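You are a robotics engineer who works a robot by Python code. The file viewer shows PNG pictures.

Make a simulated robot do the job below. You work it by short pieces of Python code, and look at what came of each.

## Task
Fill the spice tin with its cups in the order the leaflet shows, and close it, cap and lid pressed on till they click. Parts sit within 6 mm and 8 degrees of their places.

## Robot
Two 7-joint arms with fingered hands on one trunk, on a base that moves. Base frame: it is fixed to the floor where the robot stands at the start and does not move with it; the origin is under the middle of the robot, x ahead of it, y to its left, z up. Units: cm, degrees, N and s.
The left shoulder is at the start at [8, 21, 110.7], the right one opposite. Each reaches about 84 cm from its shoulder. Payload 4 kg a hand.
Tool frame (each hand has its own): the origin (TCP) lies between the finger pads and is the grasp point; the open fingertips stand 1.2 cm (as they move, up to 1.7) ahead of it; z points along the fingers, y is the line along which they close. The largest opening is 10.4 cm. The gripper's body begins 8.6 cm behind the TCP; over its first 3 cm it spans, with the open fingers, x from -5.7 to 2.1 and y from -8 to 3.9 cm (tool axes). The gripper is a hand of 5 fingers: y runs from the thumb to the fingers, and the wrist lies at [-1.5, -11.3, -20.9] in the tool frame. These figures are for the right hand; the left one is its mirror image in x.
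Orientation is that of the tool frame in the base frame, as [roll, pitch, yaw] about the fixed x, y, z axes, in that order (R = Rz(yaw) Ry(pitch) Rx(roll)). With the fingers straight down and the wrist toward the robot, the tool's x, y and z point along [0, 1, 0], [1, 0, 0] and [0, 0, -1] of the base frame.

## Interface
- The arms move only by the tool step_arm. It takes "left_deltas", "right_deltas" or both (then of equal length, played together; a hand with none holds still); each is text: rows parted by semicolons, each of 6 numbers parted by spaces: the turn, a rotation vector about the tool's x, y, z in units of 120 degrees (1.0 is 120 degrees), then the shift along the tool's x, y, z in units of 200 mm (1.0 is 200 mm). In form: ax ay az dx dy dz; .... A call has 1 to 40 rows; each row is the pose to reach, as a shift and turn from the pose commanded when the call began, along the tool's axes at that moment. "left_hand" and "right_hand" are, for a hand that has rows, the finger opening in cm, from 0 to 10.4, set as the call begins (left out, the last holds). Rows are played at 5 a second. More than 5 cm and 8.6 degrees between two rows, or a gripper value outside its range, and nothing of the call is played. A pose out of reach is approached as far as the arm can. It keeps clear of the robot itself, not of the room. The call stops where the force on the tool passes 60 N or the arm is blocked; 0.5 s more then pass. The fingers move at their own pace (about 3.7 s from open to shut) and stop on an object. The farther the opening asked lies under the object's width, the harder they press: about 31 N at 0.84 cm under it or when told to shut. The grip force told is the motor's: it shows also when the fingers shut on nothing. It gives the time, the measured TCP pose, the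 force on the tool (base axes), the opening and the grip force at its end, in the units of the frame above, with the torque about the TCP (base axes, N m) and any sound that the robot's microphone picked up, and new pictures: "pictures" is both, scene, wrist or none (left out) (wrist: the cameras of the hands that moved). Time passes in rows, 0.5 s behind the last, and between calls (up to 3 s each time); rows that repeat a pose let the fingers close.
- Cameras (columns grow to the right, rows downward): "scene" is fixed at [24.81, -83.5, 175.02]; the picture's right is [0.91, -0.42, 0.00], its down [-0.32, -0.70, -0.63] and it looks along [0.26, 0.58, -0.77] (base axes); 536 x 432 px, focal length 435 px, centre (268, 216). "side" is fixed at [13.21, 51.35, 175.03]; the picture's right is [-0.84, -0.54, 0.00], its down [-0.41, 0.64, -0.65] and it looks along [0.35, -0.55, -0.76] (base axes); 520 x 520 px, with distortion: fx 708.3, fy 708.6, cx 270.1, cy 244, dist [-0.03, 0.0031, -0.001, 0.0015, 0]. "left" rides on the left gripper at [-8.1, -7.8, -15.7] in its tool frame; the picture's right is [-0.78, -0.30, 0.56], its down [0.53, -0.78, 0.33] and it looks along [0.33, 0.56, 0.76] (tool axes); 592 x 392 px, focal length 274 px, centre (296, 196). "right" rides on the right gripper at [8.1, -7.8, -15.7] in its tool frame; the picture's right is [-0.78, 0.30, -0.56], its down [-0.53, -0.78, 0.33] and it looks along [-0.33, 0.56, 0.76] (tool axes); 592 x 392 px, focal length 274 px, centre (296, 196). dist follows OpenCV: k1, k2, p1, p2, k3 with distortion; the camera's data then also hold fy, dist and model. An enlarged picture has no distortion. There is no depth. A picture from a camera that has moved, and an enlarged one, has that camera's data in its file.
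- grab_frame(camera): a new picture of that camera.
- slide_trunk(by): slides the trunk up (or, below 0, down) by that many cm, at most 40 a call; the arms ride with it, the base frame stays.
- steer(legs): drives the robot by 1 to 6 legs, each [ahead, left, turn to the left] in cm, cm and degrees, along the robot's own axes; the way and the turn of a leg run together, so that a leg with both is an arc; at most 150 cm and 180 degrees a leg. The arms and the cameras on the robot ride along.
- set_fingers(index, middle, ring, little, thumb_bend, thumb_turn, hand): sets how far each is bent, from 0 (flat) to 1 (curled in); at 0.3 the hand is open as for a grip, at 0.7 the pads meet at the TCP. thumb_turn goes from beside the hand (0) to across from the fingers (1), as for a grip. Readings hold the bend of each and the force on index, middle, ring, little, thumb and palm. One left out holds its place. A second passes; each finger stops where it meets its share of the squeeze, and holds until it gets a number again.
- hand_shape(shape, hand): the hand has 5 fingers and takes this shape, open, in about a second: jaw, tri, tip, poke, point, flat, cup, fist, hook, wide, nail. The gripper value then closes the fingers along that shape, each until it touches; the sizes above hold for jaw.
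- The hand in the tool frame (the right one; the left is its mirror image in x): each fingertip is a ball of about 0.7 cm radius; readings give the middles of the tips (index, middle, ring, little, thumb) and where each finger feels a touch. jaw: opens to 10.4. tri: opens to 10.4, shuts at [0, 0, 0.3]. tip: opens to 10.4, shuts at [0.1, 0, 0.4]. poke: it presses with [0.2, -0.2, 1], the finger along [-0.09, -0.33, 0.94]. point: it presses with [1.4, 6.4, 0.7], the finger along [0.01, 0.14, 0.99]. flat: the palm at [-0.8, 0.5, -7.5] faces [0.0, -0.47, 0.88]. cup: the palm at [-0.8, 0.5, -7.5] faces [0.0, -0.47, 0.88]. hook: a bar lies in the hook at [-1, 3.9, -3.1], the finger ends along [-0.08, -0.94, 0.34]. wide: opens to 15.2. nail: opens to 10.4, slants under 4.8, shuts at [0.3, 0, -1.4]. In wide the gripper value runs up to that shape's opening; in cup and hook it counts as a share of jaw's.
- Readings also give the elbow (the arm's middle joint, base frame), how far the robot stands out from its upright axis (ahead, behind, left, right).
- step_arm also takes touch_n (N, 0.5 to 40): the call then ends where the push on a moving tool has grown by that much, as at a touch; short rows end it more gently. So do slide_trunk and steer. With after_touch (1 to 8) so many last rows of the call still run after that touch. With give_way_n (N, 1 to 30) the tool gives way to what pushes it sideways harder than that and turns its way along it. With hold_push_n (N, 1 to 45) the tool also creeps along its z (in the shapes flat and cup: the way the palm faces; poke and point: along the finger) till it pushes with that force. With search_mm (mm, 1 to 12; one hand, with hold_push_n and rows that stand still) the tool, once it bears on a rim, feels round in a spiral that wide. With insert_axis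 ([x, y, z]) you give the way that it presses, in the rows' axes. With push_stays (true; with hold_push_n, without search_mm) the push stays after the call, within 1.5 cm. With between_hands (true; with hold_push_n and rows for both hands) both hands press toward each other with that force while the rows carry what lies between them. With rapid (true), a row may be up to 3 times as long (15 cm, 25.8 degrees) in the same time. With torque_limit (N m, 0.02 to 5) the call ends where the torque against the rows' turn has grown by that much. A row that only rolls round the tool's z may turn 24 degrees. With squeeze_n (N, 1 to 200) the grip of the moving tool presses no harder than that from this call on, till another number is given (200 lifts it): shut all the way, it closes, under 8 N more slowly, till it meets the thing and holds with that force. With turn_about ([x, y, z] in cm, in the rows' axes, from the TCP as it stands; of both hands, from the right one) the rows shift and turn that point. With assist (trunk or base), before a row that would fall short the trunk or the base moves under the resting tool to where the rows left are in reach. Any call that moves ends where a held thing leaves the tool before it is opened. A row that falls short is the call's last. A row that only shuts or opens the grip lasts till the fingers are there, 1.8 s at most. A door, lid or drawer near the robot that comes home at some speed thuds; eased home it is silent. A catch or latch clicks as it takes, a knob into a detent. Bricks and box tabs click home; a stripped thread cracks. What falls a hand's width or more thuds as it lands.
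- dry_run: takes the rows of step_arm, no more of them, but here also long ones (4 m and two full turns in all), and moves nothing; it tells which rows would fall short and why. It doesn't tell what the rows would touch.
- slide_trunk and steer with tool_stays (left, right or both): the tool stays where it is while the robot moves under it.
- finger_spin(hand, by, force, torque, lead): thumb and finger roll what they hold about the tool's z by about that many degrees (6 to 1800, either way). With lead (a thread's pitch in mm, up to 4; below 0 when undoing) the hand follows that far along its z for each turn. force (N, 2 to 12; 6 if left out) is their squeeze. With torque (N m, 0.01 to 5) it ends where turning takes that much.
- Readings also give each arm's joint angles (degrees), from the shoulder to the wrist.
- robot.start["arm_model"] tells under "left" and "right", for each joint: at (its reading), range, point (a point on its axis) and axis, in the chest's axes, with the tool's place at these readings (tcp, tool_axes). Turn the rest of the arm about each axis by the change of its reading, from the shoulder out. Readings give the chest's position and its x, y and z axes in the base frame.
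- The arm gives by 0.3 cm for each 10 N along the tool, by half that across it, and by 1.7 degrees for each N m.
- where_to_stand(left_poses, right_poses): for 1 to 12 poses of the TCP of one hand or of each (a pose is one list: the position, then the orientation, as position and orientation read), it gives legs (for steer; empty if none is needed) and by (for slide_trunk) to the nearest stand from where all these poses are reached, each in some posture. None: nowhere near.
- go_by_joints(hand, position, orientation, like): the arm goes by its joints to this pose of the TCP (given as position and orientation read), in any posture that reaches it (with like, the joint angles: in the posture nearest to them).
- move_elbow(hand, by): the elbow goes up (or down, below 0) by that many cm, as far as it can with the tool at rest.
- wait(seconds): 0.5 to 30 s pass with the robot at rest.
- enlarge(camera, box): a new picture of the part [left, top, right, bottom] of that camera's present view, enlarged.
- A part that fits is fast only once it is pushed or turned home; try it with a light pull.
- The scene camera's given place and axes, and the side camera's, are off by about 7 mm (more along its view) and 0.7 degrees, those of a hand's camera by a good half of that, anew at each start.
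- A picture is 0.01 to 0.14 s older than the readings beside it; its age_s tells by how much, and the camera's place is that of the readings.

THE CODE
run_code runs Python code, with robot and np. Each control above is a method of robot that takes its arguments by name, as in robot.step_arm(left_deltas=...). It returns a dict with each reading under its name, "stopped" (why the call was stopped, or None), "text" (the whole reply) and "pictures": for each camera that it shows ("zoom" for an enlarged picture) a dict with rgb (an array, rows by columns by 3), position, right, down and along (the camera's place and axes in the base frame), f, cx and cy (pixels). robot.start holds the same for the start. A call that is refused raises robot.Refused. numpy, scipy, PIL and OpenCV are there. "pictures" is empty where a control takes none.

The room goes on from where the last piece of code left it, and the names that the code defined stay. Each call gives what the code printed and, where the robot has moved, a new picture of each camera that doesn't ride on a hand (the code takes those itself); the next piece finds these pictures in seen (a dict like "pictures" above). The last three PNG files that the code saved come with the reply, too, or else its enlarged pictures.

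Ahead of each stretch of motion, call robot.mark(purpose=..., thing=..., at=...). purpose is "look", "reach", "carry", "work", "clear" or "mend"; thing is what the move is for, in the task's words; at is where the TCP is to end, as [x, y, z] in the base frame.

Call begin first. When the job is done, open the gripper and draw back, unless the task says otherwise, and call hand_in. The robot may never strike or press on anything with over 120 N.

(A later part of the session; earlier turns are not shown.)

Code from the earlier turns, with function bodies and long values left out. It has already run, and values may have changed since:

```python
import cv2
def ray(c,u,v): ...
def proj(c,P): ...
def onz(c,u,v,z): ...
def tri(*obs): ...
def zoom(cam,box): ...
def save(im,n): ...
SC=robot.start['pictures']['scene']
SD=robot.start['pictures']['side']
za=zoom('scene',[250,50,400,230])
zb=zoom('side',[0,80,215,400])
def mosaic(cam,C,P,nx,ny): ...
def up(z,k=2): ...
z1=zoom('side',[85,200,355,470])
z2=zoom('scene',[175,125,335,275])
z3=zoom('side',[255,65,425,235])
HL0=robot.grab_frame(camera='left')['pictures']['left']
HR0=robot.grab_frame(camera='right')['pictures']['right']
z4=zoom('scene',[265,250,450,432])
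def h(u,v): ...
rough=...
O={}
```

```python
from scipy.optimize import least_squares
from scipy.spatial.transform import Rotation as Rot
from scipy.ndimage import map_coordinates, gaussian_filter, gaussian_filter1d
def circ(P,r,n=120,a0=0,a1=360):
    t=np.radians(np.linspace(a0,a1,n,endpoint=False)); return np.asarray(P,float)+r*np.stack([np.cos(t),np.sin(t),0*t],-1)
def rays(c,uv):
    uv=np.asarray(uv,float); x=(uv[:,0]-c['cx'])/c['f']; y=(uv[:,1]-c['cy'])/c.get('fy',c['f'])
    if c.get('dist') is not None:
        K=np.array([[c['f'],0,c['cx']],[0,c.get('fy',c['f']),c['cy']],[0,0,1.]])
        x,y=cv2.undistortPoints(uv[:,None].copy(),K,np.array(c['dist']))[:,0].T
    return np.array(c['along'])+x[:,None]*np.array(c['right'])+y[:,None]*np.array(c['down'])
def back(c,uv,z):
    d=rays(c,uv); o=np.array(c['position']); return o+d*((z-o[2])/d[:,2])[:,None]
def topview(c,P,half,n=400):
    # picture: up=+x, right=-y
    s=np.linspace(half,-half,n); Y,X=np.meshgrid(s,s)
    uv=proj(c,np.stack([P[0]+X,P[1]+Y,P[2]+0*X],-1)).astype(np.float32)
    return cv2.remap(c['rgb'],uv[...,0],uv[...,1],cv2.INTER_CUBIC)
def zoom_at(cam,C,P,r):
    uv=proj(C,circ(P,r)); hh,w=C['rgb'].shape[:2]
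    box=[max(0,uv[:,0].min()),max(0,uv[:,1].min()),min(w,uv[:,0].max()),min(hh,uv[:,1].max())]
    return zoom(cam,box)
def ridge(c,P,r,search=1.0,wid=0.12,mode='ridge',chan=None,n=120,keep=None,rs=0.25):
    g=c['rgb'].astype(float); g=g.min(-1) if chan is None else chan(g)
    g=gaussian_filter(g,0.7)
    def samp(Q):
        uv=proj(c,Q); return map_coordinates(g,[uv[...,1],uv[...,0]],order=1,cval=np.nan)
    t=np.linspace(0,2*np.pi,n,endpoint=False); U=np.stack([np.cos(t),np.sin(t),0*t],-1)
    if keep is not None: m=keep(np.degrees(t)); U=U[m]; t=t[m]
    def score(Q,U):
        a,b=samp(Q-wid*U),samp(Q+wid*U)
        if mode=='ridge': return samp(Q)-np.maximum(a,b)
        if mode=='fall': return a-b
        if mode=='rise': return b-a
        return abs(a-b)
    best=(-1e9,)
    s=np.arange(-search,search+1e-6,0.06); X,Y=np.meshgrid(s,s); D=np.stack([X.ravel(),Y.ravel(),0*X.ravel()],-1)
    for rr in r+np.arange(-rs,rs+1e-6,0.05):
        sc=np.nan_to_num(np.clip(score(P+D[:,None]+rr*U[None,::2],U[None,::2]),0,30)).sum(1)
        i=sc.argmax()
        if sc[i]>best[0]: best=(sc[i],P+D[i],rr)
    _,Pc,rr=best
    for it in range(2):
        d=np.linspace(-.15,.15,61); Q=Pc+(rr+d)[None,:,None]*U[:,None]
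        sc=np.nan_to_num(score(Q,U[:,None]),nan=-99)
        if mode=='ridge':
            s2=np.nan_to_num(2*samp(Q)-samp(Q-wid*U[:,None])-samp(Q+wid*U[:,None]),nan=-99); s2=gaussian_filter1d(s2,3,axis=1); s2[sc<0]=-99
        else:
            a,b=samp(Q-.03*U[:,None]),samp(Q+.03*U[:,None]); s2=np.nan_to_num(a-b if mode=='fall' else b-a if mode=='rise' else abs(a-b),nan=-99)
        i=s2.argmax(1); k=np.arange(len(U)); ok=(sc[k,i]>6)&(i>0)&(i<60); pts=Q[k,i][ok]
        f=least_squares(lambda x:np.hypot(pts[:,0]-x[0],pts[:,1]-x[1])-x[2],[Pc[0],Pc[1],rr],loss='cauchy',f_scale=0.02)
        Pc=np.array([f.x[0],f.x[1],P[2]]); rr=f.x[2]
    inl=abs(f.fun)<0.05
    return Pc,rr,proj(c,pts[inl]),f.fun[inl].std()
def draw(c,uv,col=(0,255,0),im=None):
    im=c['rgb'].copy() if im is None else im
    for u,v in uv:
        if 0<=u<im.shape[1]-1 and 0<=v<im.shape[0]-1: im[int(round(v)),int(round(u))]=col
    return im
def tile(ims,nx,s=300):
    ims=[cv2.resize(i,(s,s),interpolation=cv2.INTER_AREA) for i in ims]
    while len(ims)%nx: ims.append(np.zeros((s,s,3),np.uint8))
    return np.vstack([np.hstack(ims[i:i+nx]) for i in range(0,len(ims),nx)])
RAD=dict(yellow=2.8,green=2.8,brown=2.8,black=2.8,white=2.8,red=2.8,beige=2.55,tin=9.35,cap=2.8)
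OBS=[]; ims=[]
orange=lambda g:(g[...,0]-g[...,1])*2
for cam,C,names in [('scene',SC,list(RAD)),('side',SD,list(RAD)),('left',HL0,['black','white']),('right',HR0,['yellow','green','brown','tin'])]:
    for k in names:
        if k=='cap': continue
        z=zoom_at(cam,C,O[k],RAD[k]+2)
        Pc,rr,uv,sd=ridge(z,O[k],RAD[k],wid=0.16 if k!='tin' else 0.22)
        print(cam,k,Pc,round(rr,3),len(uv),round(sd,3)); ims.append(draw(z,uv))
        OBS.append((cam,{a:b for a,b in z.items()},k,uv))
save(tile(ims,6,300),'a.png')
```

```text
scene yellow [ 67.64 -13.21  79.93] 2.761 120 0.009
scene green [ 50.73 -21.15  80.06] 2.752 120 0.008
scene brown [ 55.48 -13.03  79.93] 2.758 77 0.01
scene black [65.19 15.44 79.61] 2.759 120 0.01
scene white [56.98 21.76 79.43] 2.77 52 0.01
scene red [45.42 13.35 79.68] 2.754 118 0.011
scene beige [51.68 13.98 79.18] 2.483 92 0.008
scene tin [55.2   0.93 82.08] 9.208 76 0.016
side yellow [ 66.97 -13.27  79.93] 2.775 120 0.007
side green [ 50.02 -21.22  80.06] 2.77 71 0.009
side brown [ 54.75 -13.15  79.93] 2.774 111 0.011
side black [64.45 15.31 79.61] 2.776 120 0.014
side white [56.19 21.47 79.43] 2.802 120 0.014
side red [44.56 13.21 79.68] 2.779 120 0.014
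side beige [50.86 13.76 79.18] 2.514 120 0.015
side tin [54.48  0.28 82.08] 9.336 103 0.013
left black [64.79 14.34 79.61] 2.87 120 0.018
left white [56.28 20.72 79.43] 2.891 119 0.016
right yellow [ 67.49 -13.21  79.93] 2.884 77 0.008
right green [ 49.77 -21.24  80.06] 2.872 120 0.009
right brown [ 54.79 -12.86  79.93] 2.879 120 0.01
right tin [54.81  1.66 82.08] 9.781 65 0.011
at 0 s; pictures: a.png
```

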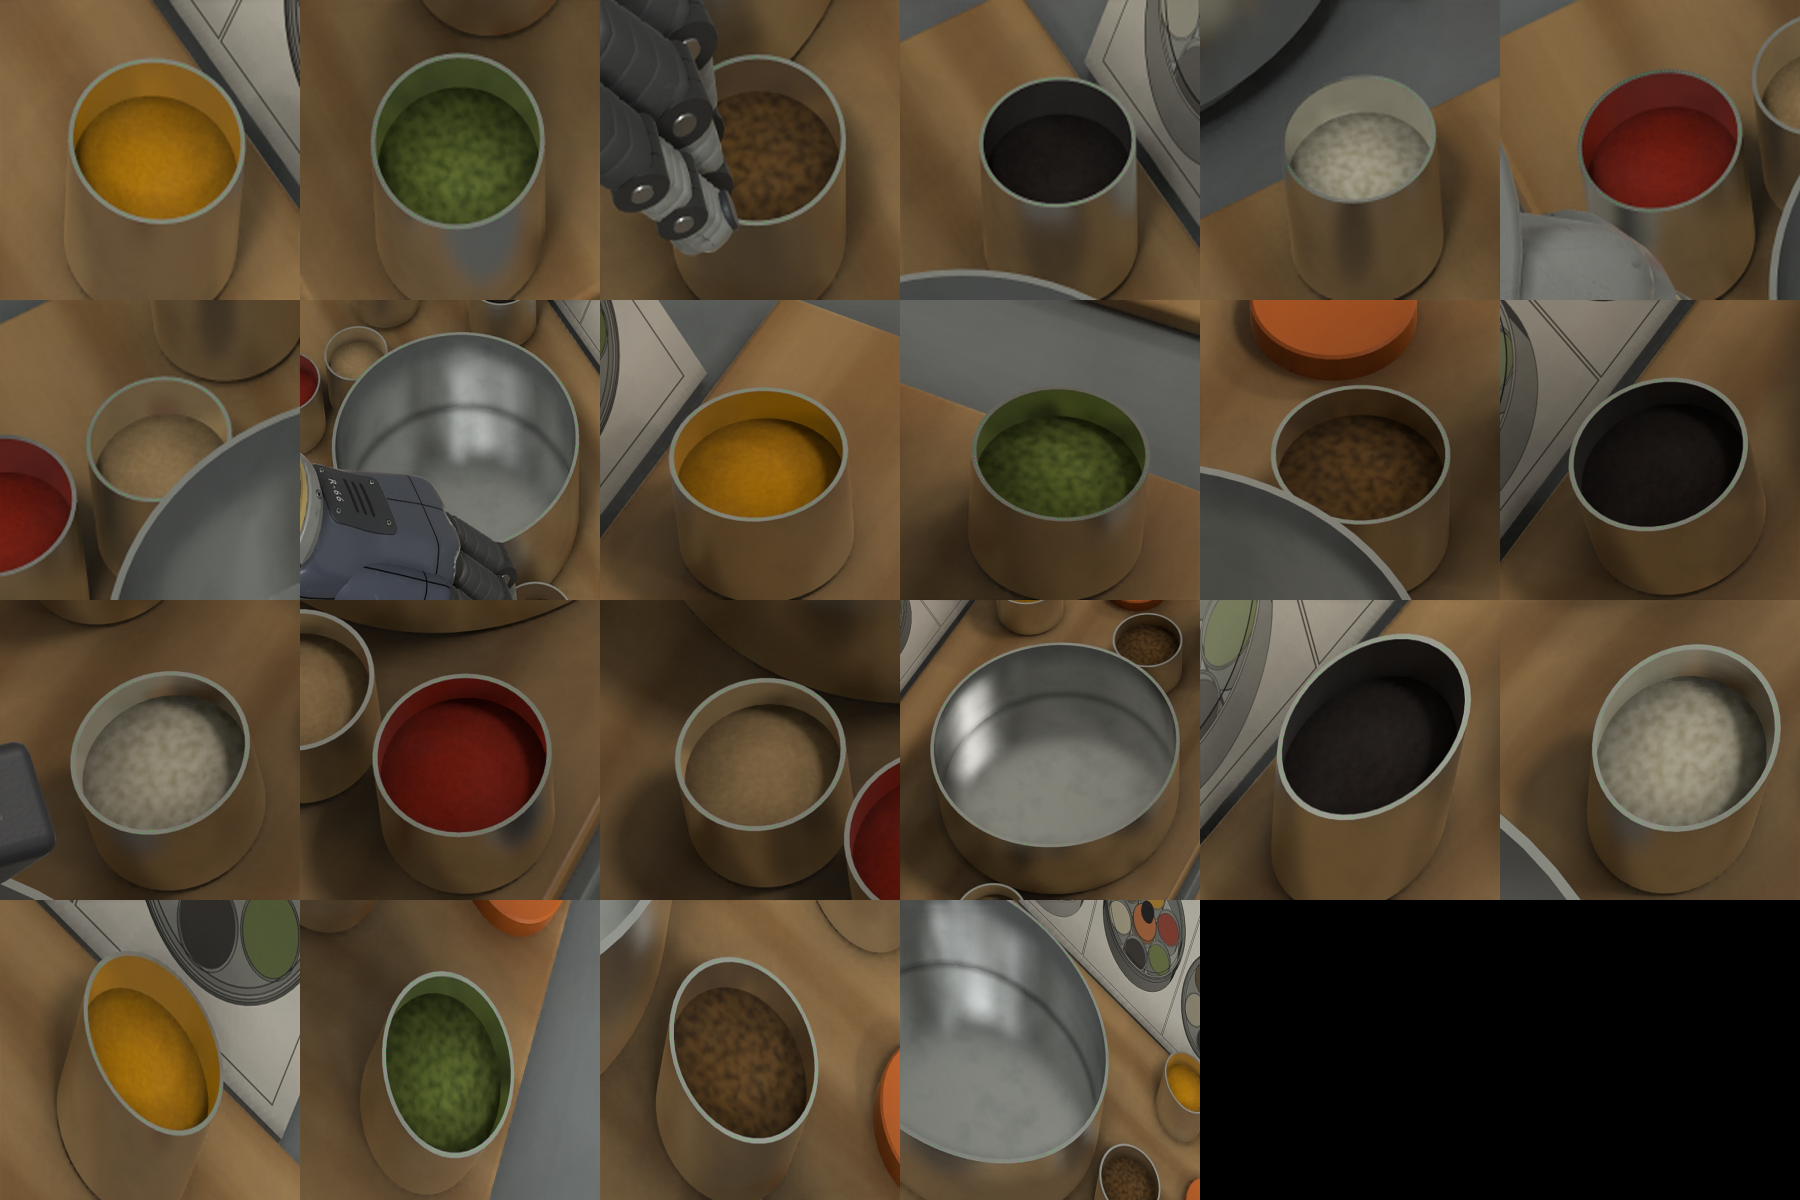

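```python
CAMS=['scene','side','left','right']
def corr(c,e,e2=None):
    c2=dict(c); R=np.stack([c['right'],c['down'],c['along']],1).astype(float)
    U,_,Vt=np.linalg.svd(R); R=U@Vt
    p=np.array(c['position'])+R@e[:3]; R2=R@Rot.from_rotvec(np.radians(e[3:])).as_matrix()
    if e2 is not None:
        dR=Rot.from_rotvec(np.radians(e2[3:])).as_matrix(); piv=p+R2[:,2]*19
        p=piv+dR@(p-piv)+e2[:3]; R2=dR@R2
    c2['position']=p; c2['right'],c2['down'],c2['along']=R2.T; return c2
PAR={}; PRI={}
for c in CAMS:
    PAR['cam_'+c]=np.zeros(6); PRI['cam_'+c]=(np.zeros(6),np.array([.4,.4,.7,.4,.4,.4])*(1 if c in('scene','side') else .55))
CUPS=['yellow','green','brown','black','white','red']
for k in CUPS+['beige','tin']: PAR['xy_'+k]=O[k][:2].copy()
PAR.update(z_cup=np.array([80.]),r_cup=np.array([2.78]),z_beige=np.array([79.5]),r_beige=np.array([2.5]),z_tin=np.array([82.3]),r_tin=np.array([9.3]))
CO=[]  # circle observations
for cam,z,k,uv in OBS:
    t='cup' if k in CUPS else k
    CO.append(dict(cam=cam,c={a:b for a,b in z.items() if a!='rgb'},xy='xy_'+k,z='z_'+t,r='r_'+t,uv=uv[::3],pose=(cam+'0') if cam in('left','right') else None))
PO=[]; EX=[]
def ba(verbose=True):
    for o in CO+PO:
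        if o.get('pose') and 'pose_'+o['pose'] not in PAR:
            PAR['pose_'+o['pose']]=np.zeros(6); PRI['pose_'+o['pose']]=(np.zeros(6),np.array([.04,.04,.04,.08,.08,.08]))
    keys=list(PAR); idx={}; n=0
    for k in keys: idx[k]=slice(n,n+len(PAR[k])); n+=len(PAR[k])
    x0=np.concatenate([PAR[k] for k in keys])
    def fun(x,dep=False):
        g=lambda k:x[idx[k]]; res=[]; deps=[]
        for o in CO:
            c=corr(o['c'],g('cam_'+o['cam']),g('pose_'+o['pose']) if o.get('pose') else None)
            Q=back(c,o['uv'],g(o['z'])[0]); xy=g(o['xy'])
            res.append((np.hypot(Q[:,0]-xy[0],Q[:,1]-xy[1])-g(o['r'])[0])/o.get('s',0.04)); deps.append(['cam_'+o['cam'],o['z'],o['xy'],o['r']]+(['pose_'+o['pose']] if o.get('pose') else []))
        for o in PO:
            c=corr(o['c'],g('cam_'+o['cam']),g('pose_'+o['pose']) if o.get('pose') else None)
            P=g(o['p']); res.append((proj(c,P)-o['uv'])/c['f']*((P-c['position'])@c['along'])/o.get('s',0.05)); deps.append(['cam_'+o['cam'],o['p']]+(['pose_'+o['pose']] if o.get('pose') else []))
        for k,(m,s) in PRI.items(): res.append((g(k)-m)/s); deps.append([k])
        for ks,f in EX: res.append(np.atleast_1d(f(*[g(k) for k in ks]))); deps.append(ks)
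        return (res,deps) if dep else np.concatenate(res)
    res,deps=fun(x0,True); S=np.zeros((sum(map(len,res)),n),bool); i=0
    for r_,d in zip(res,deps):
        for k in d: S[i:i+len(r_),idx[k]]=True
        i+=len(r_)
    from scipy.optimize._numdiff import approx_derivative, group_columns
    from scipy.sparse import csr_matrix
    Ss=csr_matrix(S); G=group_columns(Ss)
    f=least_squares(fun,x0,jac=lambda x:approx_derivative(fun,x,method='2-point',sparsity=(Ss,G)).toarray(),loss='soft_l1',f_scale=2,max_nfev=30)
    global SIG
    sd=np.sqrt(np.diag(np.linalg.pinv(f.jac.T@f.jac))); SIG={}
    for k in keys: PAR[k]=f.x[idx[k]].copy(); SIG[k]=sd[idx[k]]
    res,_=fun(f.x,True)
    for o,r_ in zip(CO+PO,res): o['rms']=float(np.sqrt(np.mean(r_**2)))
    if verbose:
        for k in keys:
            if verbose is True or any(k.startswith(v) for v in verbose): print(k,PAR[k],'+-',SIG[k])
        print('rms',np.array([o['rms'] for o in CO+PO]))
def CC(cam,c,pose=None): return corr(c,PAR['cam_'+cam],PAR.get('pose_'+pose) if pose else None)
ba()
```

```text
cam_scene [-0.64 -0.03 -0.8   0.24 -0.32  0.27] +- [0.33 0.25 0.46 0.05 0.1  0.11]
cam_side [ 0.35 -0.05  0.12  0.18  0.05  0.45] +- [0.24 0.2  0.35 0.07 0.11 0.11]
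cam_left [ 0.03 -0.04 -0.02  0.04  0.08  0.07] +- [0.19 0.18 0.27 0.15 0.18 0.15]
cam_right [-0.04 -0.2   0.48  0.21 -0.24 -0.18] +- [0.17 0.18 0.26 0.13 0.14 0.13]
xy_yellow [ 66.16 -13.13] +- [0.27 0.2 ]
xy_green [ 49.39 -20.91] +- [0.23 0.2 ]
xy_brown [ 54.07 -12.89] +- [0.24 0.19]
xy_black [63.69 15.25] +- [0.26 0.18]
xy_white [55.5  21.42] +- [0.24 0.18]
xy_red [44.08 13.33] +- [0.21 0.17]
xy_beige [50.27 13.85] +- [0.22 0.17]
xy_tin [53.66  0.64] +- [0.23 0.17]
z_cup [81.35] +- [0.31]
r_cup [2.75] +- [0.01]
z_beige [80.95] +- [0.32]
r_beige [2.47] +- [0.01]
z_tin [83.95] +- [0.3]
r_tin [9.17] +- [0.04]
pose_left0 [ 0.   -0.    0.   -0.    0.01 -0.01] +- [0.04 0.04 0.04 0.08 0.08 0.08]
pose_right0 [ 0.01  0.   -0.    0.01  0.01  0.04] +- [0.04 0.04 0.04 0.08 0.08 0.08]
rms [0.16 0.2  0.33 0.21 0.12 0.16 0.18 0.19 0.18 0.25 0.37 0.38 0.38 0.38
 0.35 0.22 0.39 0.35 0.27 0.22 0.28 0.29]
at 0 s; pictures: none, as the robot has not moved
```

```python
Z1,Z2,Z3,Z4=CC('side',z1),CC('scene',z2),CC('side',z3),CC('scene',z4)
for k,(p,q) in rough.items():
    P,e=tri((Z1,*h(*p)),(Z2,*h(*q))); O[k]=P; print(k,P,np.array(e))
for k,p,q in [('blue',(442,636),(380,234)),('knob',(653,228),(653,542)),('b1',(42,803),(402,39)),('b2',(616,981),(122,203)),('b3',(492,89),(942,645))]:
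    P,e=tri((Z3,*h(*p)),(Z4,*h(*q))); O[k]=P; print(k,P,np.array(e))
for k,p,q in [('a1',(510,28),(993,613)),('a2',(1024,214),(501,859))]:
    P,e=tri((Z1,*h(*p)),(Z2,*h(*q))); O[k]=P; print(k,P,np.array(e))
ZA,ZB=CC('scene',za),CC('side',zb)
TR=tri((ZA,415,205),(ZB,201,14))[0]; BR=tri((ZA,278,411),(ZB,345,229))[0]; BL=tri((ZA,106,216),(ZB,127,518))[0]; TL=TR+BL-BR
print(TL,TR,BL,BR)
def Z(cam,P,r,C=None):
    C=C or {'scene':SC,'side':SD}[cam]
    return zoom_at(cam,CC(cam,C),P,r)
zs={}
ims=[]
for k,r_ in [('cap',4.5),('blue',4),('knob',4.5)]:
    for cam in ('scene','side'):
        zs[k,cam]=Z(cam,O[k]-[0,0,.7],r_); ims.append(cv2.copyMakeBorder(zs[k,cam]['rgb'],0,540-zs[k,cam]['rgb'].shape[0],0,540-zs[k,cam]['rgb'].shape[1],0))
save(tile([ims[i] for i in (0,2,4,1,3,5)],3,540),'a.png')
print({k:(v['f'],v['cx'],v['cy']) for k,v in zs.items()})
```

```text
yellow [ 66.18 -13.12  81.35] [0. 0.]
cap [ 59.9  -20.3   78.24] [0.02 0.02]
green [ 49.44 -20.87  81.32] [0.02 0.02]
brown [ 54.14 -12.89  81.3 ] [0.04 0.04]
black [63.67 15.24 81.36] [0.02 0.02]
white [55.5  21.43 81.27] [0.01 0.01]
beige [50.26 13.82 80.89] [0.03 0.03]
red [44.11 13.32 81.36] [0.01 0.01]
tin [53.62  0.86 83.58] [0.09 0.09]
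blue [ 58.23 -41.1   78.97] [0.04 0.04]
knob [ 61.22 -61.21  80.77] [0.05 0.05]
b1 [ 66.29 -29.72  76.79] [0.03 0.03]
b2 [ 47.26 -32.63  76.77] [0.04 0.04]
b3 [ 72.17 -70.04  76.9 ] [0.01 0.01]
a1 [ 71.96 -22.52  77.04] [0.06 0.06]
a2 [ 44.42 -25.36  77.08] [0.05 0.05]
[ 82.89  24.68 102.52] [ 87.36 -16.91 102.36] [68.14 23.16 76.75] [ 72.61 -18.43  76.6 ]
{('cap', 'scene'): (6965.8, -128.8, -159.2), ('cap', 'side'): (7477.8, 330.7, 320.6), ('blue', 'scene'): (6576.1, -584.7, -1064.9), ('blue', 'side'): (9082.5, -472.1, 1185.0), ('knob', 'scene'): (4678.5, -953.9, -1392.7), ('knob', 'side'): (8655.3, -859.3, 1957.6)}
at 0 s; pictures: a.png
```

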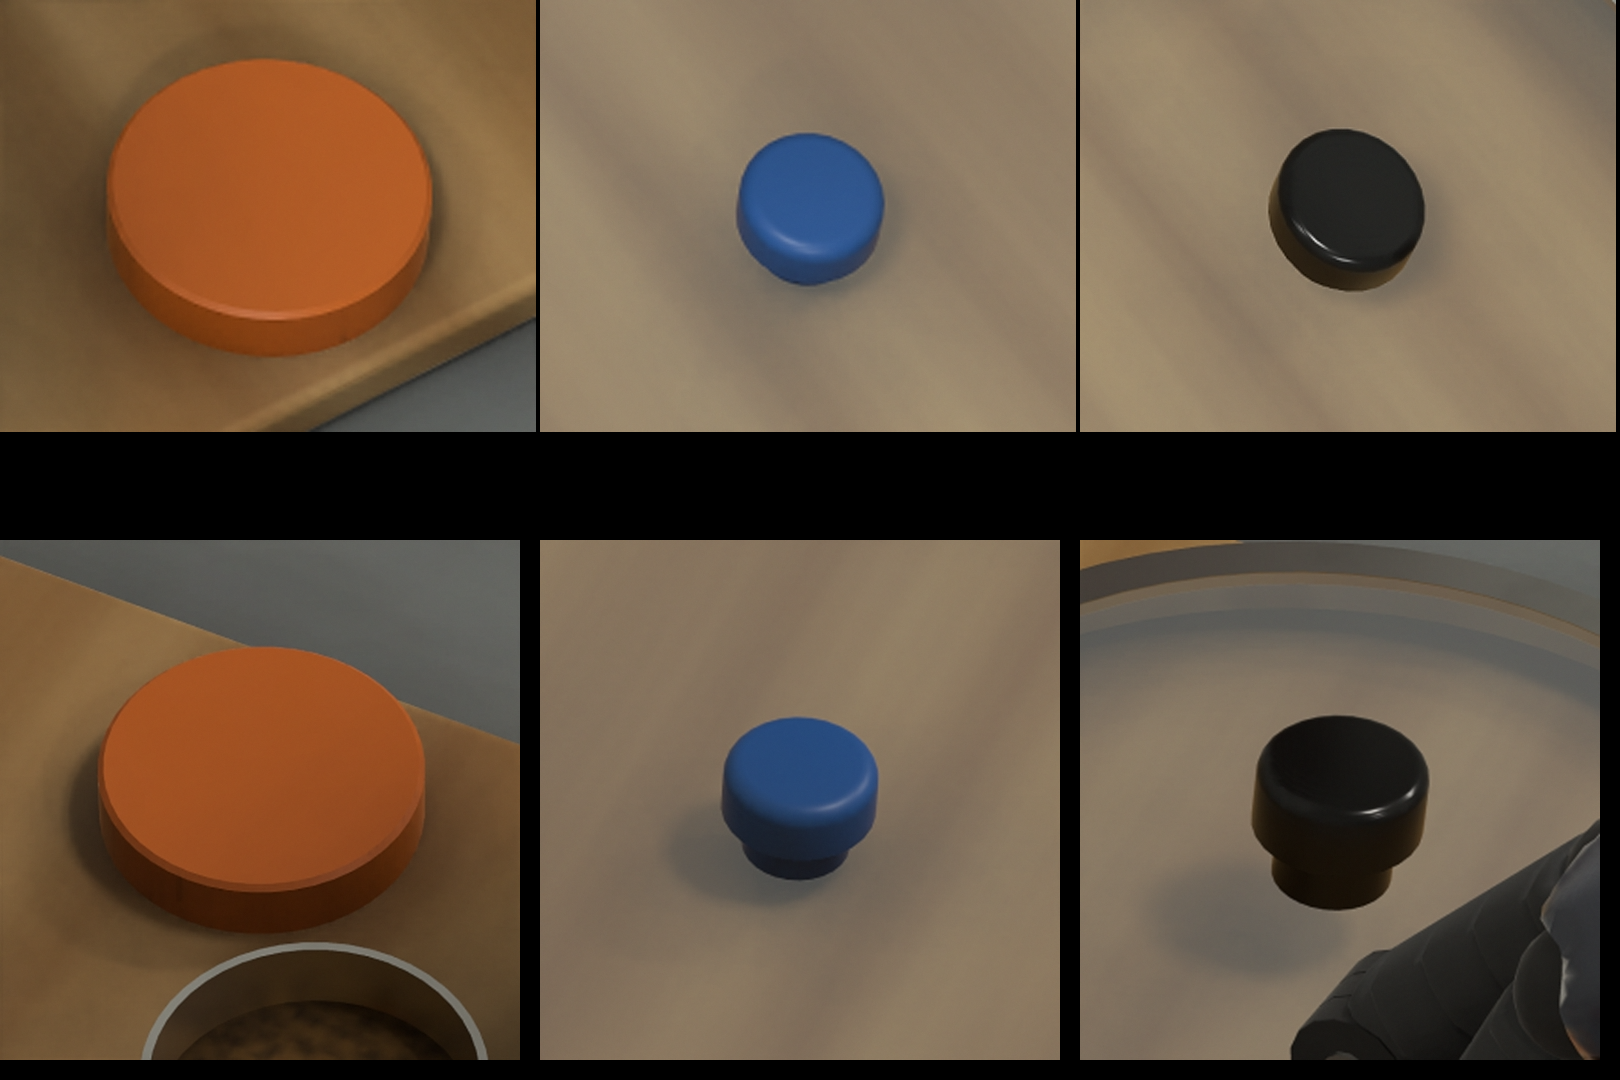

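```python
def Rpsi(psi): return Rot.from_euler('xyz',[180,0,90+psi],degrees=True)
def pose_of(r,hand='right'): return np.array(r[hand+'_position'],float),Rot.from_euler('xyz',r[hand+'_orientation'],degrees=True)
CMD={hd:pose_of(robot.start,hd) for hd in('left','right')}
def rows_txt(poses,hand='right'):
    p0,R0=CMD[hand]; out=[]
    for p,R in poses:
        a=np.degrees((R0.inv()*R).as_rotvec())/120; d=R0.inv().apply(np.asarray(p,float)-p0)/20
        out.append(' '.join('%.5f'%v for v in (*a,*d)))
    return '; '.join(out)
T=PAR['xy_tin']
def slot(th,R=6.0): return PAR['xy_tin']+R*np.array([np.cos(np.radians(th)),np.sin(np.radians(th))])
seq=[('beige',PAR['xy_beige'],50),('mid',T,50),('cap',O['cap'][:2],0),('mid',T,20),('brown',PAR['xy_brown'],10),('s',slot(66),-10),('white',PAR['xy_white'],50),('s',slot(126),51),('black',PAR['xy_black'],60),('s',slot(186),108),
('green',PAR['xy_green'],0),('s',slot(246),-9),('red',PAR['xy_red'],50),('s',slot(306),51),('yellow',PAR['xy_yellow'],50),('s',slot(6),96),('blue',O['blue'][:2],0),('mid',T,30),('knob',O['knob'][:2],-20),('mid',T,20)]
poses=[]
for n,xy,psi in seq: poses+=[([*xy,91],Rpsi(psi)),([*xy,80],Rpsi(psi))]
r=robot.dry_run(right_deltas=rows_txt(poses)); print(r['text'])
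AM=robot.start['arm_model']
def fk(q,hand='right'):
    m=AM[hand]; R=np.eye(3); t=np.zeros(3); pts=[]
    for i in range(7):
        a=np.array(m['axis'][i]); p=np.array(m['point'][i]); Ri=Rot.from_rotvec(a/np.linalg.norm(a)*np.radians(q[i]-m['at'][i])).as_matrix()
        pts.append(R@p+t); t=R@(p-Ri@p)+t; R=R@Ri
    return R@np.array(m['tcp'])+t,R@np.array(m['tool_axes']).T,np.array(pts)
def ik(p,R,q0,hand='right',dz=0):
    rg=np.array(AM[hand]['range']); mid=rg.mean(1); hw=(rg[:,1]-rg[:,0])/2
    pc=np.asarray(p)-[0.4,0.08,110.69+dz]
    def f(q):
        a,b,_=fk(q,hand); return np.r_[(a-pc)*10,np.degrees((Rot.from_matrix(b)*R.inv()).as_rotvec())*3,((q-mid)/hw)**3]
    s=least_squares(f,np.clip(q0,rg[:,0]+1,rg[:,1]-1),bounds=(rg[:,0],rg[:,1])); return s.x,np.abs(s.fun[:6]).max()
for dz in (0,10):
    q=np.array(AM['right']['at'])
    for n,xy,psi in seq:
        q,e=ik([*xy,82],Rpsi(psi),q,dz=dz); print(dz,n,psi,q.round(0),round(e,2),(fk(q)[2][3]+[0,0,110.7+dz]).round(0))
```

```text
Traceback (most recent call last):
  File "code9", line 17, in <module>
    r=robot.dry_run(right_deltas=rows_txt(poses)); print(r['text'])
Refused: row 24 goes too far
at 0 s; pictures: scene, side
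```

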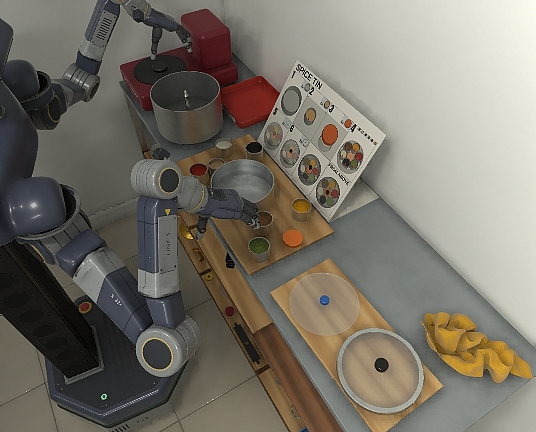

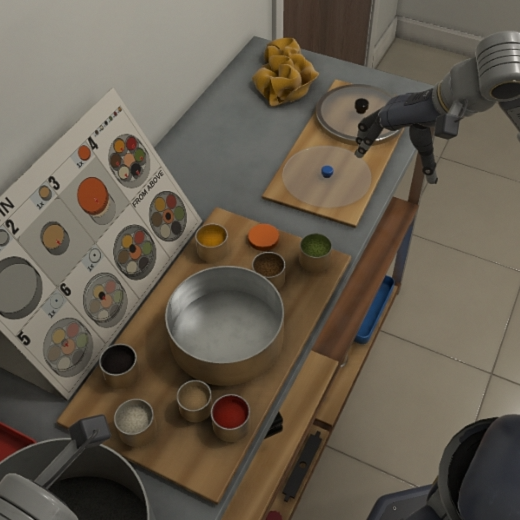

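```python
for a,b in[(0,14),(12,26),(24,40)]:
    r=robot.dry_run(right_deltas=rows_txt(poses[a:b])); print(a,b,r['text'])
AM=robot.start['arm_model']
def fk(q,hand='right'):
    m=AM[hand]; R=np.eye(3); t=np.zeros(3); pts=[]
    for i in range(7):
        a=np.array(m['axis'][i]); p=np.array(m['point'][i]); Ri=Rot.from_rotvec(a/np.linalg.norm(a)*np.radians(q[i]-m['at'][i])).as_matrix()
        pts.append(R@p+t); t=R@(p-Ri@p)+t; R=R@Ri
    return R@np.array(m['tcp'])+t,R@np.array(m['tool_axes']).T,np.array(pts)
def ik(p,R,q0,hand='right',dz=0):
    rg=np.array(AM[hand]['range']); mid=rg.mean(1); hw=(rg[:,1]-rg[:,0])/2
    pc=np.asarray(p)-[0.4,0.08,110.69+dz]
    def f(q):
        a,b,_=fk(q,hand); return np.r_[(a-pc)*10,np.degrees((Rot.from_matrix(b)*R.inv()).as_rotvec())*3,((q-mid)/hw)**3]
    s=least_squares(f,np.clip(q0,rg[:,0]+1,rg[:,1]-1),bounds=(rg[:,0],rg[:,1])); return s.x,np.abs(s.fun[:6]).max()
for dz in (0,10):
    q=np.array(AM['right']['at'])
    for n,xy,psi in seq:
        q,e=ik([*xy,82],Rpsi(psi),q,dz=dz); print(dz,n,psi,q.round(0),round(e,2),(fk(q)[2][3]+[0,0,110.7+dz]).round(0))
```

```text
0 14 every row is in reach
right fingertips at the last pose, as now bent (base frame): [[58.5, 26.3, 79.6], [59.9, 25.3, 79.5], [61.2, 24.2, 79.9], [62.2, 23.1, 81.8], [51.5, 16.9, 79.7]]
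12 26 every row is in reach
right fingertips at the last pose, as now bent (base frame): [[47.1, 18.2, 79.6], [48.5, 17.1, 79.5], [49.8, 16.1, 79.9], [50.8, 14.9, 81.8], [40.1, 8.8, 79.7]]
Traceback (most recent call last):
  File "code10", line 3, in <module>
    r=robot.dry_run(right_deltas=rows_txt(poses[a:b])); print(a,b,r['text'])
Refused: row 16 goes too far
at 0 s; pictures: scene, side
```

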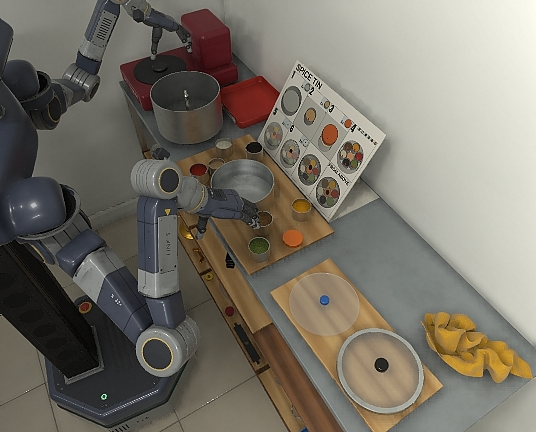

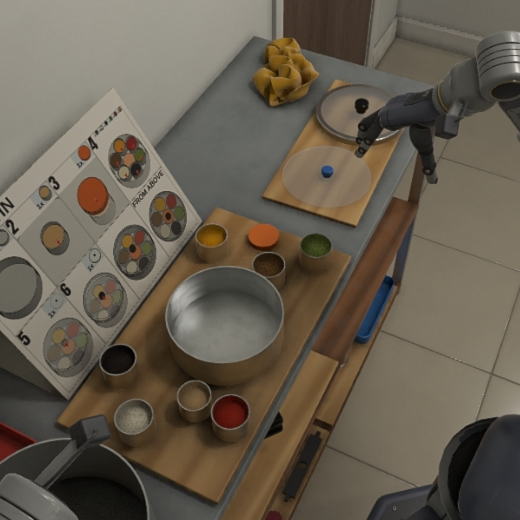

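```python
for a,b in[(24,34),(32,40)]:
    r=robot.dry_run(right_deltas=rows_txt(poses[a:b])); print(a,b,r['text'])
AM=robot.start['arm_model']
def fk(q,hand='right'):
    m=AM[hand]; R=np.eye(3); t=np.zeros(3); pts=[]
    for i in range(7):
        a=np.array(m['axis'][i]); p=np.array(m['point'][i]); Ri=Rot.from_rotvec(a/np.linalg.norm(a)*np.radians(q[i]-m['at'][i])).as_matrix()
        pts.append(R@p+t); t=R@(p-Ri@p)+t; R=R@Ri
    return R@np.array(m['tcp'])+t,R@np.array(m['tool_axes']).T,np.array(pts)
def ik(p,R,q0,hand='right',dz=0):
    rg=np.array(AM[hand]['range']); mid=rg.mean(1); hw=(rg[:,1]-rg[:,0])/2
    pc=np.asarray(p)-[0.4,0.08,110.69+dz]
    def f(q):
        a,b,_=fk(q,hand); return np.r_[(a-pc)*10,np.degrees((Rot.from_matrix(b)*R.inv()).as_rotvec())*3,((q-mid)/hw)**3]
    s=least_squares(f,np.clip(q0,rg[:,0]+1,rg[:,1]-1),bounds=(rg[:,0],rg[:,1]),max_nfev=80); return s.x,np.abs(s.fun[:6]).max()
for dz in (0,):
    q=np.array(AM['right']['at'])
    for n,xy,psi in seq:
        q,e=ik([*xy,82],Rpsi(psi),q,dz=dz); print(dz,n,psi,q.round(0),round(e,2),(fk(q)[2][3]+[0,0,110.7+dz]).round(0))
```

```text
24 34 every row is in reach
right fingertips at the last pose, as now bent (base frame): [[63.9, -40.5, 79.7], [64.0, -42.2, 79.6], [64.0, -43.9, 80.0], [63.8, -45.4, 81.9], [52.2, -41.1, 79.8]]
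32 40 every row is in reach
right fingertips at the last pose, as now bent (base frame): [[58.7, 3.2, 79.6], [59.4, 1.6, 79.5], [60.0, 0.1, 79.9], [60.3, -1.4, 81.8], [48.0, -1.4, 79.7]]
0 beige 50 [  2.  64. -72.  77.  48. -64.  20.] 0.0 [ 34. -24.  97.]
0 mid 50 [ 24.  63. -75.  84.  59. -64.   4.] 0.0 [ 31. -34.  97.]
0 cap 0 [ 44.  65. -79.  86.  41. -69.  40.] 0.0 [ 26. -41.  98.]
0 mid 20 [ 21.  66. -82.  90.  39. -71.  49.] 0.0 [ 33. -33.  98.]
0 brown 10 [ 43.  65. -85.  98.  40. -71.  45.] 0.0 [ 26. -41.  98.]
0 s -10 [ -1.  76. -87.  71.  39. -84.  85.] 0.0 [ 37. -23. 103.]
0 white 50 [-17.  69. -62.  48.  50. -59.  10.] 0.0 [ 35. -15.  99.]
0 s 51 [ 19.  63. -77.  88.  53. -64.  13.] 0.0 [ 32. -31.  97.]
0 black 60 [-19.  72. -38.  25.  54. -59. -31.] 0.0 [ 35. -13. 100.]
0 s 108 [ 22.  69. -77.  71.  99. -78. -64.] 0.0 [ 33. -33.  99.]
0 green 0 [ 61.  63. -89. 110.  37. -75.  49.] 0.01 [ 19. -45.  97.]
0 s -9 [ 23.  77. -95.  98.  39. -84.  88.] 0.0 [ 34. -34. 104.]
0 red 50 [  6.  64. -80.  90.  45. -67.  32.] 0.0 [ 34. -26.  97.]
0 s 51 [ 28.  63. -72.  77.  65. -63.  -9.] 0.0 [ 30. -35.  97.]
0 yellow 50 [ 24.  67. -60.  51.  74. -65. -35.] 0.0 [ 32. -34.  98.]
0 s 96 [  4.  72. -60.  36.  90. -80. -72.] 0.0 [ 36. -25. 101.]
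0 blue 0 [ 59.  53. -53.  75.  45. -72.  -4.] 0.0 [ 19. -42.  92.]
0 mid 30 [ 23.  64. -79.  89.  44. -68.  34.] 0.0 [ 32. -33.  97.]
0 knob -20 [ 51.  70. -37.  30.  44. -59. -16.] 0.0 [ 24. -43.  99.]
0 mid 20 [ 21.  66. -82.  90.  39. -71.  49.] 0.0 [ 33. -33.  98.]
at 0 s; pictures: scene, side
```

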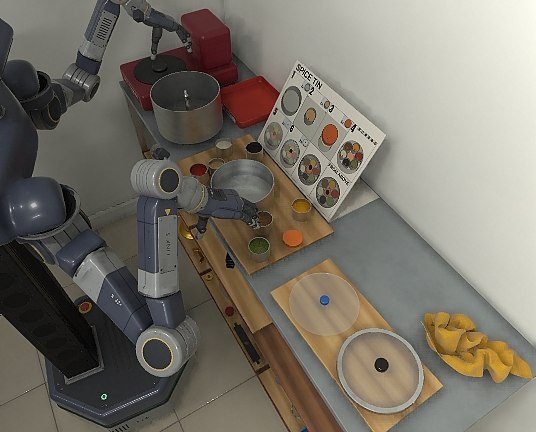

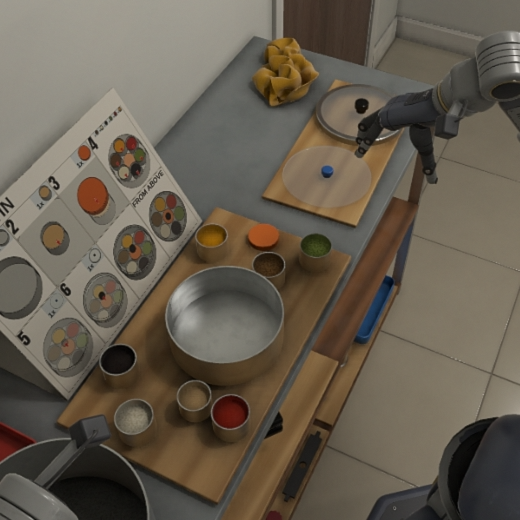

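```python
def plan(wps,v=3.5,w=7.0,rnd=3.0,acc=1.0,vend=0.35,hand='right'):
    """smooth rows through waypoints (p,R); corners rounded by rnd cm"""
    pts=[CMD[hand]]+[(np.asarray(p,float),R) for p,R in wps]; R0=pts[0][1]; k=v/w
    X=np.array([np.r_[p,np.degrees((R*R0.inv()).as_rotvec())*k] for p,R in pts])
    path=[X[0]]; rnds=rnd if isinstance(rnd,(list,tuple)) else [rnd]*len(X)
    for i in range(1,len(X)-1):
        a,b=X[i-1]-X[i],X[i+1]-X[i]; la,lb=np.linalg.norm(a),np.linalg.norm(b); q=rnds[i-1]
        A=X[i]+a*min(q/la,0.5 if i>1 else .95); B=X[i]+b*min(q/lb,0.5 if i<len(X)-2 else .95)
        for t in np.linspace(0,1,12): path.append((1-t)**2*A+2*t*(1-t)*X[i]+t*t*B)
    path.append(X[-1]); path=np.array(path); d=np.diff(path,axis=0)
    s=np.r_[0,np.cumsum(np.maximum(np.linalg.norm(d[:,:3],axis=1),np.linalg.norm(d[:,3:],axis=1))+1e-9)]
    for n in range(1,41):
        i=np.arange(n); st=np.minimum(v,np.minimum(acc*(i+.6),vend+acc*.7*(n-1-i)))
        if st.sum()>=s[-1]: break
    ss=np.cumsum(st)/st.sum()*s[-1]
    Y=np.stack([np.interp(ss,s,path[:,j]) for j in range(6)],1)
    return [(y[:3],Rot.from_rotvec(np.radians(y[3:]/k))*R0) for y in Y]
LOG=[]
def show(r):
    p,R=pose_of(r)
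    print('t',r.get('clock'),'stop:',r['stopped'],'| pos',p,'cmd',CMD['right'][0],'ori',r['right_orientation'],'F',r['right_ft_force'],'T',r['right_wrist_torque'],'w',r['right_grip_width'],'gf',r['right_grip_force'],'ff',r['right_finger forces'])
    print('  tips',r['right_fingertips'],'bend',r['right_bend'])
    known=set(robot.start.keys())
    for k in r:
        if k not in known: print('  ',k,r[k])
    for l in r['text'].split('\n'):
        if l.split(':')[0] not in r: print('  >',l)
def play(rows,grip=None,quiet=False,**kw):
    global LAST
    if grip is not None: kw['right_hand']=float(grip)
    r=robot.step_arm(right_deltas=rows_txt(rows),**kw)
    if r['stopped'] or 'hold_push_n' in kw or 'give_way_n' in kw:
        p,R=pose_of(r); CMD['right']=(p,rows[-1][1])
    else: CMD['right']=(np.array(rows[-1][0],float),rows[-1][1])
    LAST=r; LOG.append((CMD['right'],{k:v for k,v in r.items() if k!='pictures'}))
    if not quiet: show(r)
    return r
robot.mark(purpose='reach',thing='beige centre cup',at=[50.3,13.85,80.2])
r=robot.hand_shape(shape='tip',hand='right'); show(r)
rows=plan([([47,5,94],Rpsi(45)),([*PAR['xy_beige'],88.5],Rpsi(50))],rnd=8)
print(len(rows)); r=play(rows,grip=7.0)
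print(r['right_joint angles'],r['chest position'],r['robot x, y, heading'])
H1=robot.grab_frame(camera='right')['pictures']['right']; print(H1['position']); save(up(H1),'a.png')
```

```text
t 0.9 stop: None | pos [ 39.64 -26.09 101.32] cmd [ 39.67 -26.08 101.37] ori [-179.9, -0.1, 89.9] F [-0.7, -0.1, 0.9] T [-0.02, 0.02, -0.06] w 10.31 gf 0.0 ff [0.1, 0.0, 0.0, 0.0, 0.1, 0.0]
  tips [[0.15, 5.83, 0.29], [-0.81, -0.37, -4.26], [-2.5, -0.85, -5.11], [-3.63, -0.94, -5.52], [0.01, -5.83, 0.2]] bend [0.31, 0.9, 0.92, 0.92, 0.3, 0.97]
17
t 5.3 stop: None | pos [50.01 13.8  88.54] cmd [50.27 13.85 88.5 ] ori [-179.8, 0.1, 140.0] F [-0.5, 0.0, 0.0] T [0.02, -0.02, 0.01] w 7.18 gf 0.2 ff [0.0, 0.1, 0.1, 0.1, 0.1, 0.0]
  tips [[0.0, 4.2, 0.37], [-0.89, -0.4, -4.78], [-2.45, -0.71, -5.5], [-3.6, -0.79, -6.17], [0.0, -4.28, 0.3]] bend [0.43, 0.93, 0.95, 0.96, 0.41, 1.0]
   right joints allow a turn about the tool's z of [130.0, -90.0]
[3.0, 75.7, -75.0, 79.4, 58.1, -67.7, 24.3] [0.28, 0.2, 110.75] [-0.22, -0.17, 0.1]
[ 38.85  13.04 104.18]
at 5 s; pictures: scene, side, a.png
```

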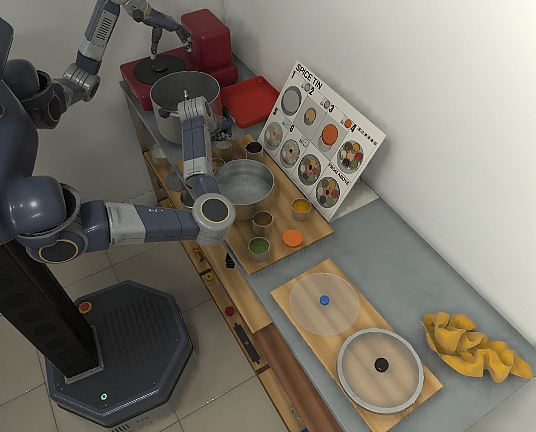

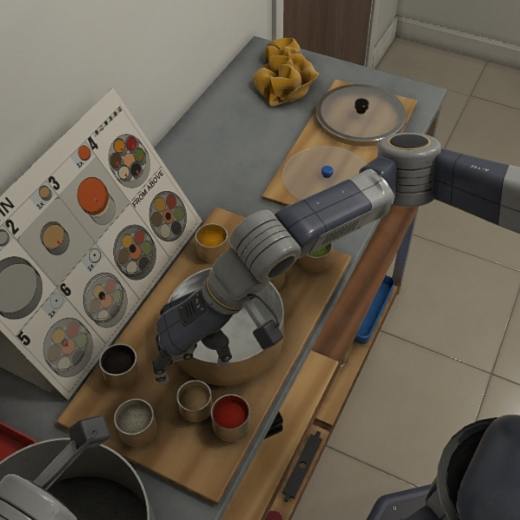

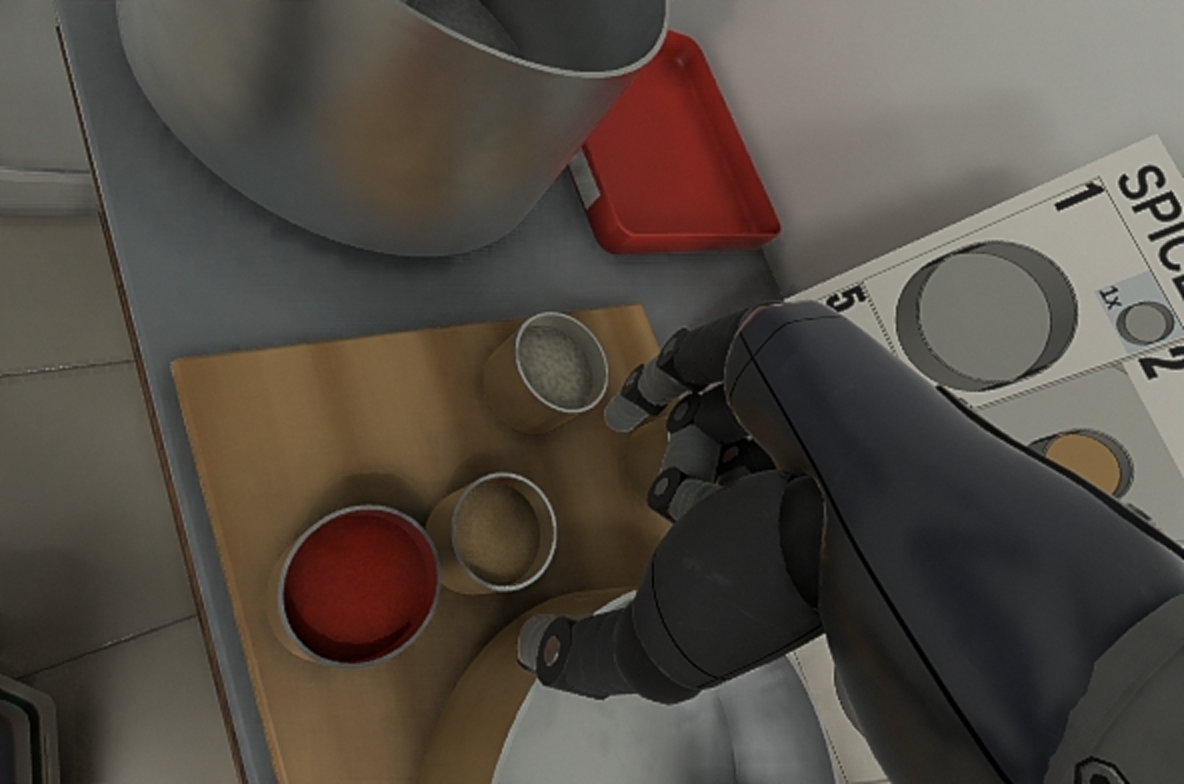

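```python
def P3(k):
    t='cup' if k.split('@')[0] in CUPS else k.split('@')[0]
    zk='z_'+t+('_in' if '@' in k and t!='tin' else '')
    return np.r_[PAR['xy_'+k],PAR[zk]],PAR['r_'+t][0],zk,'r_'+t
def observe(cam,names,pose=None,add=True,search=0.6,keep=None,minn=25):
    C=robot.grab_frame(camera=cam)['pictures'][cam]; ims=[]; out={}
    for k in names:
        P,r_,zk,rk=P3(k)
        z=zoom_at(cam,CC(cam,C),P,r_+1.2); zc=CC(cam,z)
        Pc,rr,uv,sd=ridge(zc,P,r_,search=search,wid=0.16 if r_<5 else 0.22,rs=0.1,keep=(keep or {}).get(k))
        print(cam,k,Pc,'d',(Pc-P)[:2],'r',round(rr,3),len(uv),round(sd,3)); out[k]=Pc
        im=z['rgb'].copy()
        for u,v in uv: cv2.circle(im,(int(round(u)),int(round(v))),1,(0,255,0),-1)
        ims.append(im)
        if add and len(uv)>minn: CO.append(dict(cam=cam,c={a:b for a,b in z.items() if a!='rgb'},xy='xy_'+k,z=zk,r=rk,uv=uv[::3],pose=pose))
    return ims
ims=observe('right',['beige','red','white'],pose='r1')
ims+=observe('scene',['tin','brown'])
save(tile(ims,3,400),'a.png')
for k in PRI:
    if k.startswith('pose_'): PRI[k]=(np.zeros(6),np.array([.06,.06,.06,.1,.1,.1]))
ba()
p,R=pose_of(LAST)
zf=Z('side',p+[0,0,4],9); zfc=CC('side',zf); im=up(zf)
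for t in LAST['right_fingertips']:
    Q=p+R.apply(t); u,v=proj(zfc,Q)*2+.5; cv2.circle(im,(int(u),int(v)),int(0.7*2*zfc['f']/((Q-zfc['position'])@zfc['along'])),(0,255,0),1)
save(im,'b.png')
zf=zoom('right',[230,150,440,370]); zfc=CC('right',zf); im=up(zf)
for t in LAST['right_fingertips']:
    Q=p+R.apply(t); u,v=proj(zfc,Q)*2+.5; cv2.circle(im,(int(u),int(v)),int(0.7*2*zfc['f']/((Q-zfc['position'])@zfc['along'])),(0,255,0),1)
save(im,'c.png')
```

```text
right beige [50.56 13.73 80.95] d [ 0.29 -0.12] r 2.502 119 0.016
right red [44.31 13.22 81.35] d [ 0.23 -0.11] r 2.769 119 0.015
right white [55.84 21.37 81.35] d [ 0.34 -0.05] r 2.782 119 0.016
scene tin [53.65  0.64 83.95] d [-0.01 -0.  ] r 9.173 87 0.011
scene brown [ 54.08 -12.89  81.35] d [0.01 0.  ] r 2.747 120 0.007
cam_scene [-0.87 -0.34 -0.27  0.23 -0.29  0.31] +- [0.28 0.21 0.35 0.05 0.09 0.1 ]
cam_side [ 0.29 -0.08  0.43  0.17  0.06  0.49] +- [0.19 0.19 0.25 0.06 0.1  0.1 ]
cam_left [ 0.04 -0.12 -0.08  0.07  0.1   0.07] +- [0.16 0.15 0.25 0.16 0.18 0.15]
cam_right [-0.18 -0.32  0.43  0.24 -0.29 -0.12] +- [0.14 0.12 0.24 0.12 0.12 0.12]
xy_yellow [ 66.03 -12.95] +- [0.24 0.16]
xy_green [ 49.34 -20.67] +- [0.19 0.15]
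xy_brown [ 54.  -12.7] +- [0.2  0.14]
xy_black [63.58 15.27] +- [0.22 0.15]
xy_white [55.44 21.42] +- [0.2  0.14]
xy_red [44.08 13.38] +- [0.16 0.12]
xy_beige [50.24 13.89] +- [0.18 0.13]
xy_tin [53.6   0.76] +- [0.19 0.13]
z_cup [81.65] +- [0.29]
r_cup [2.73] +- [0.01]
z_beige [81.25] +- [0.29]
r_beige [2.46] +- [0.01]
z_tin [84.24] +- [0.28]
r_tin [9.12] +- [0.03]
pose_left0 [ 0.   -0.01  0.   -0.01  0.01 -0.02] +- [0.06 0.06 0.06 0.1  0.1  0.09]
pose_right0 [ 0.03  0.    0.06 -0.   -0.02  0.03] +- [0.06 0.06 0.05 0.09 0.09 0.07]
pose_r1 [-0.01  0.   -0.03 -0.    0.03  0.01] +- [0.04 0.04 0.04 0.08 0.08 0.07]
rms [0.15 0.19 0.33 0.2  0.13 0.16 0.2  0.16 0.18 0.25 0.38 0.38 0.38 0.38
 0.36 0.23 0.39 0.35 0.25 0.24 0.27 0.29 0.41 0.36 0.43 0.25 0.19]
at 5 s; pictures: a.png, b.png, c.png
```

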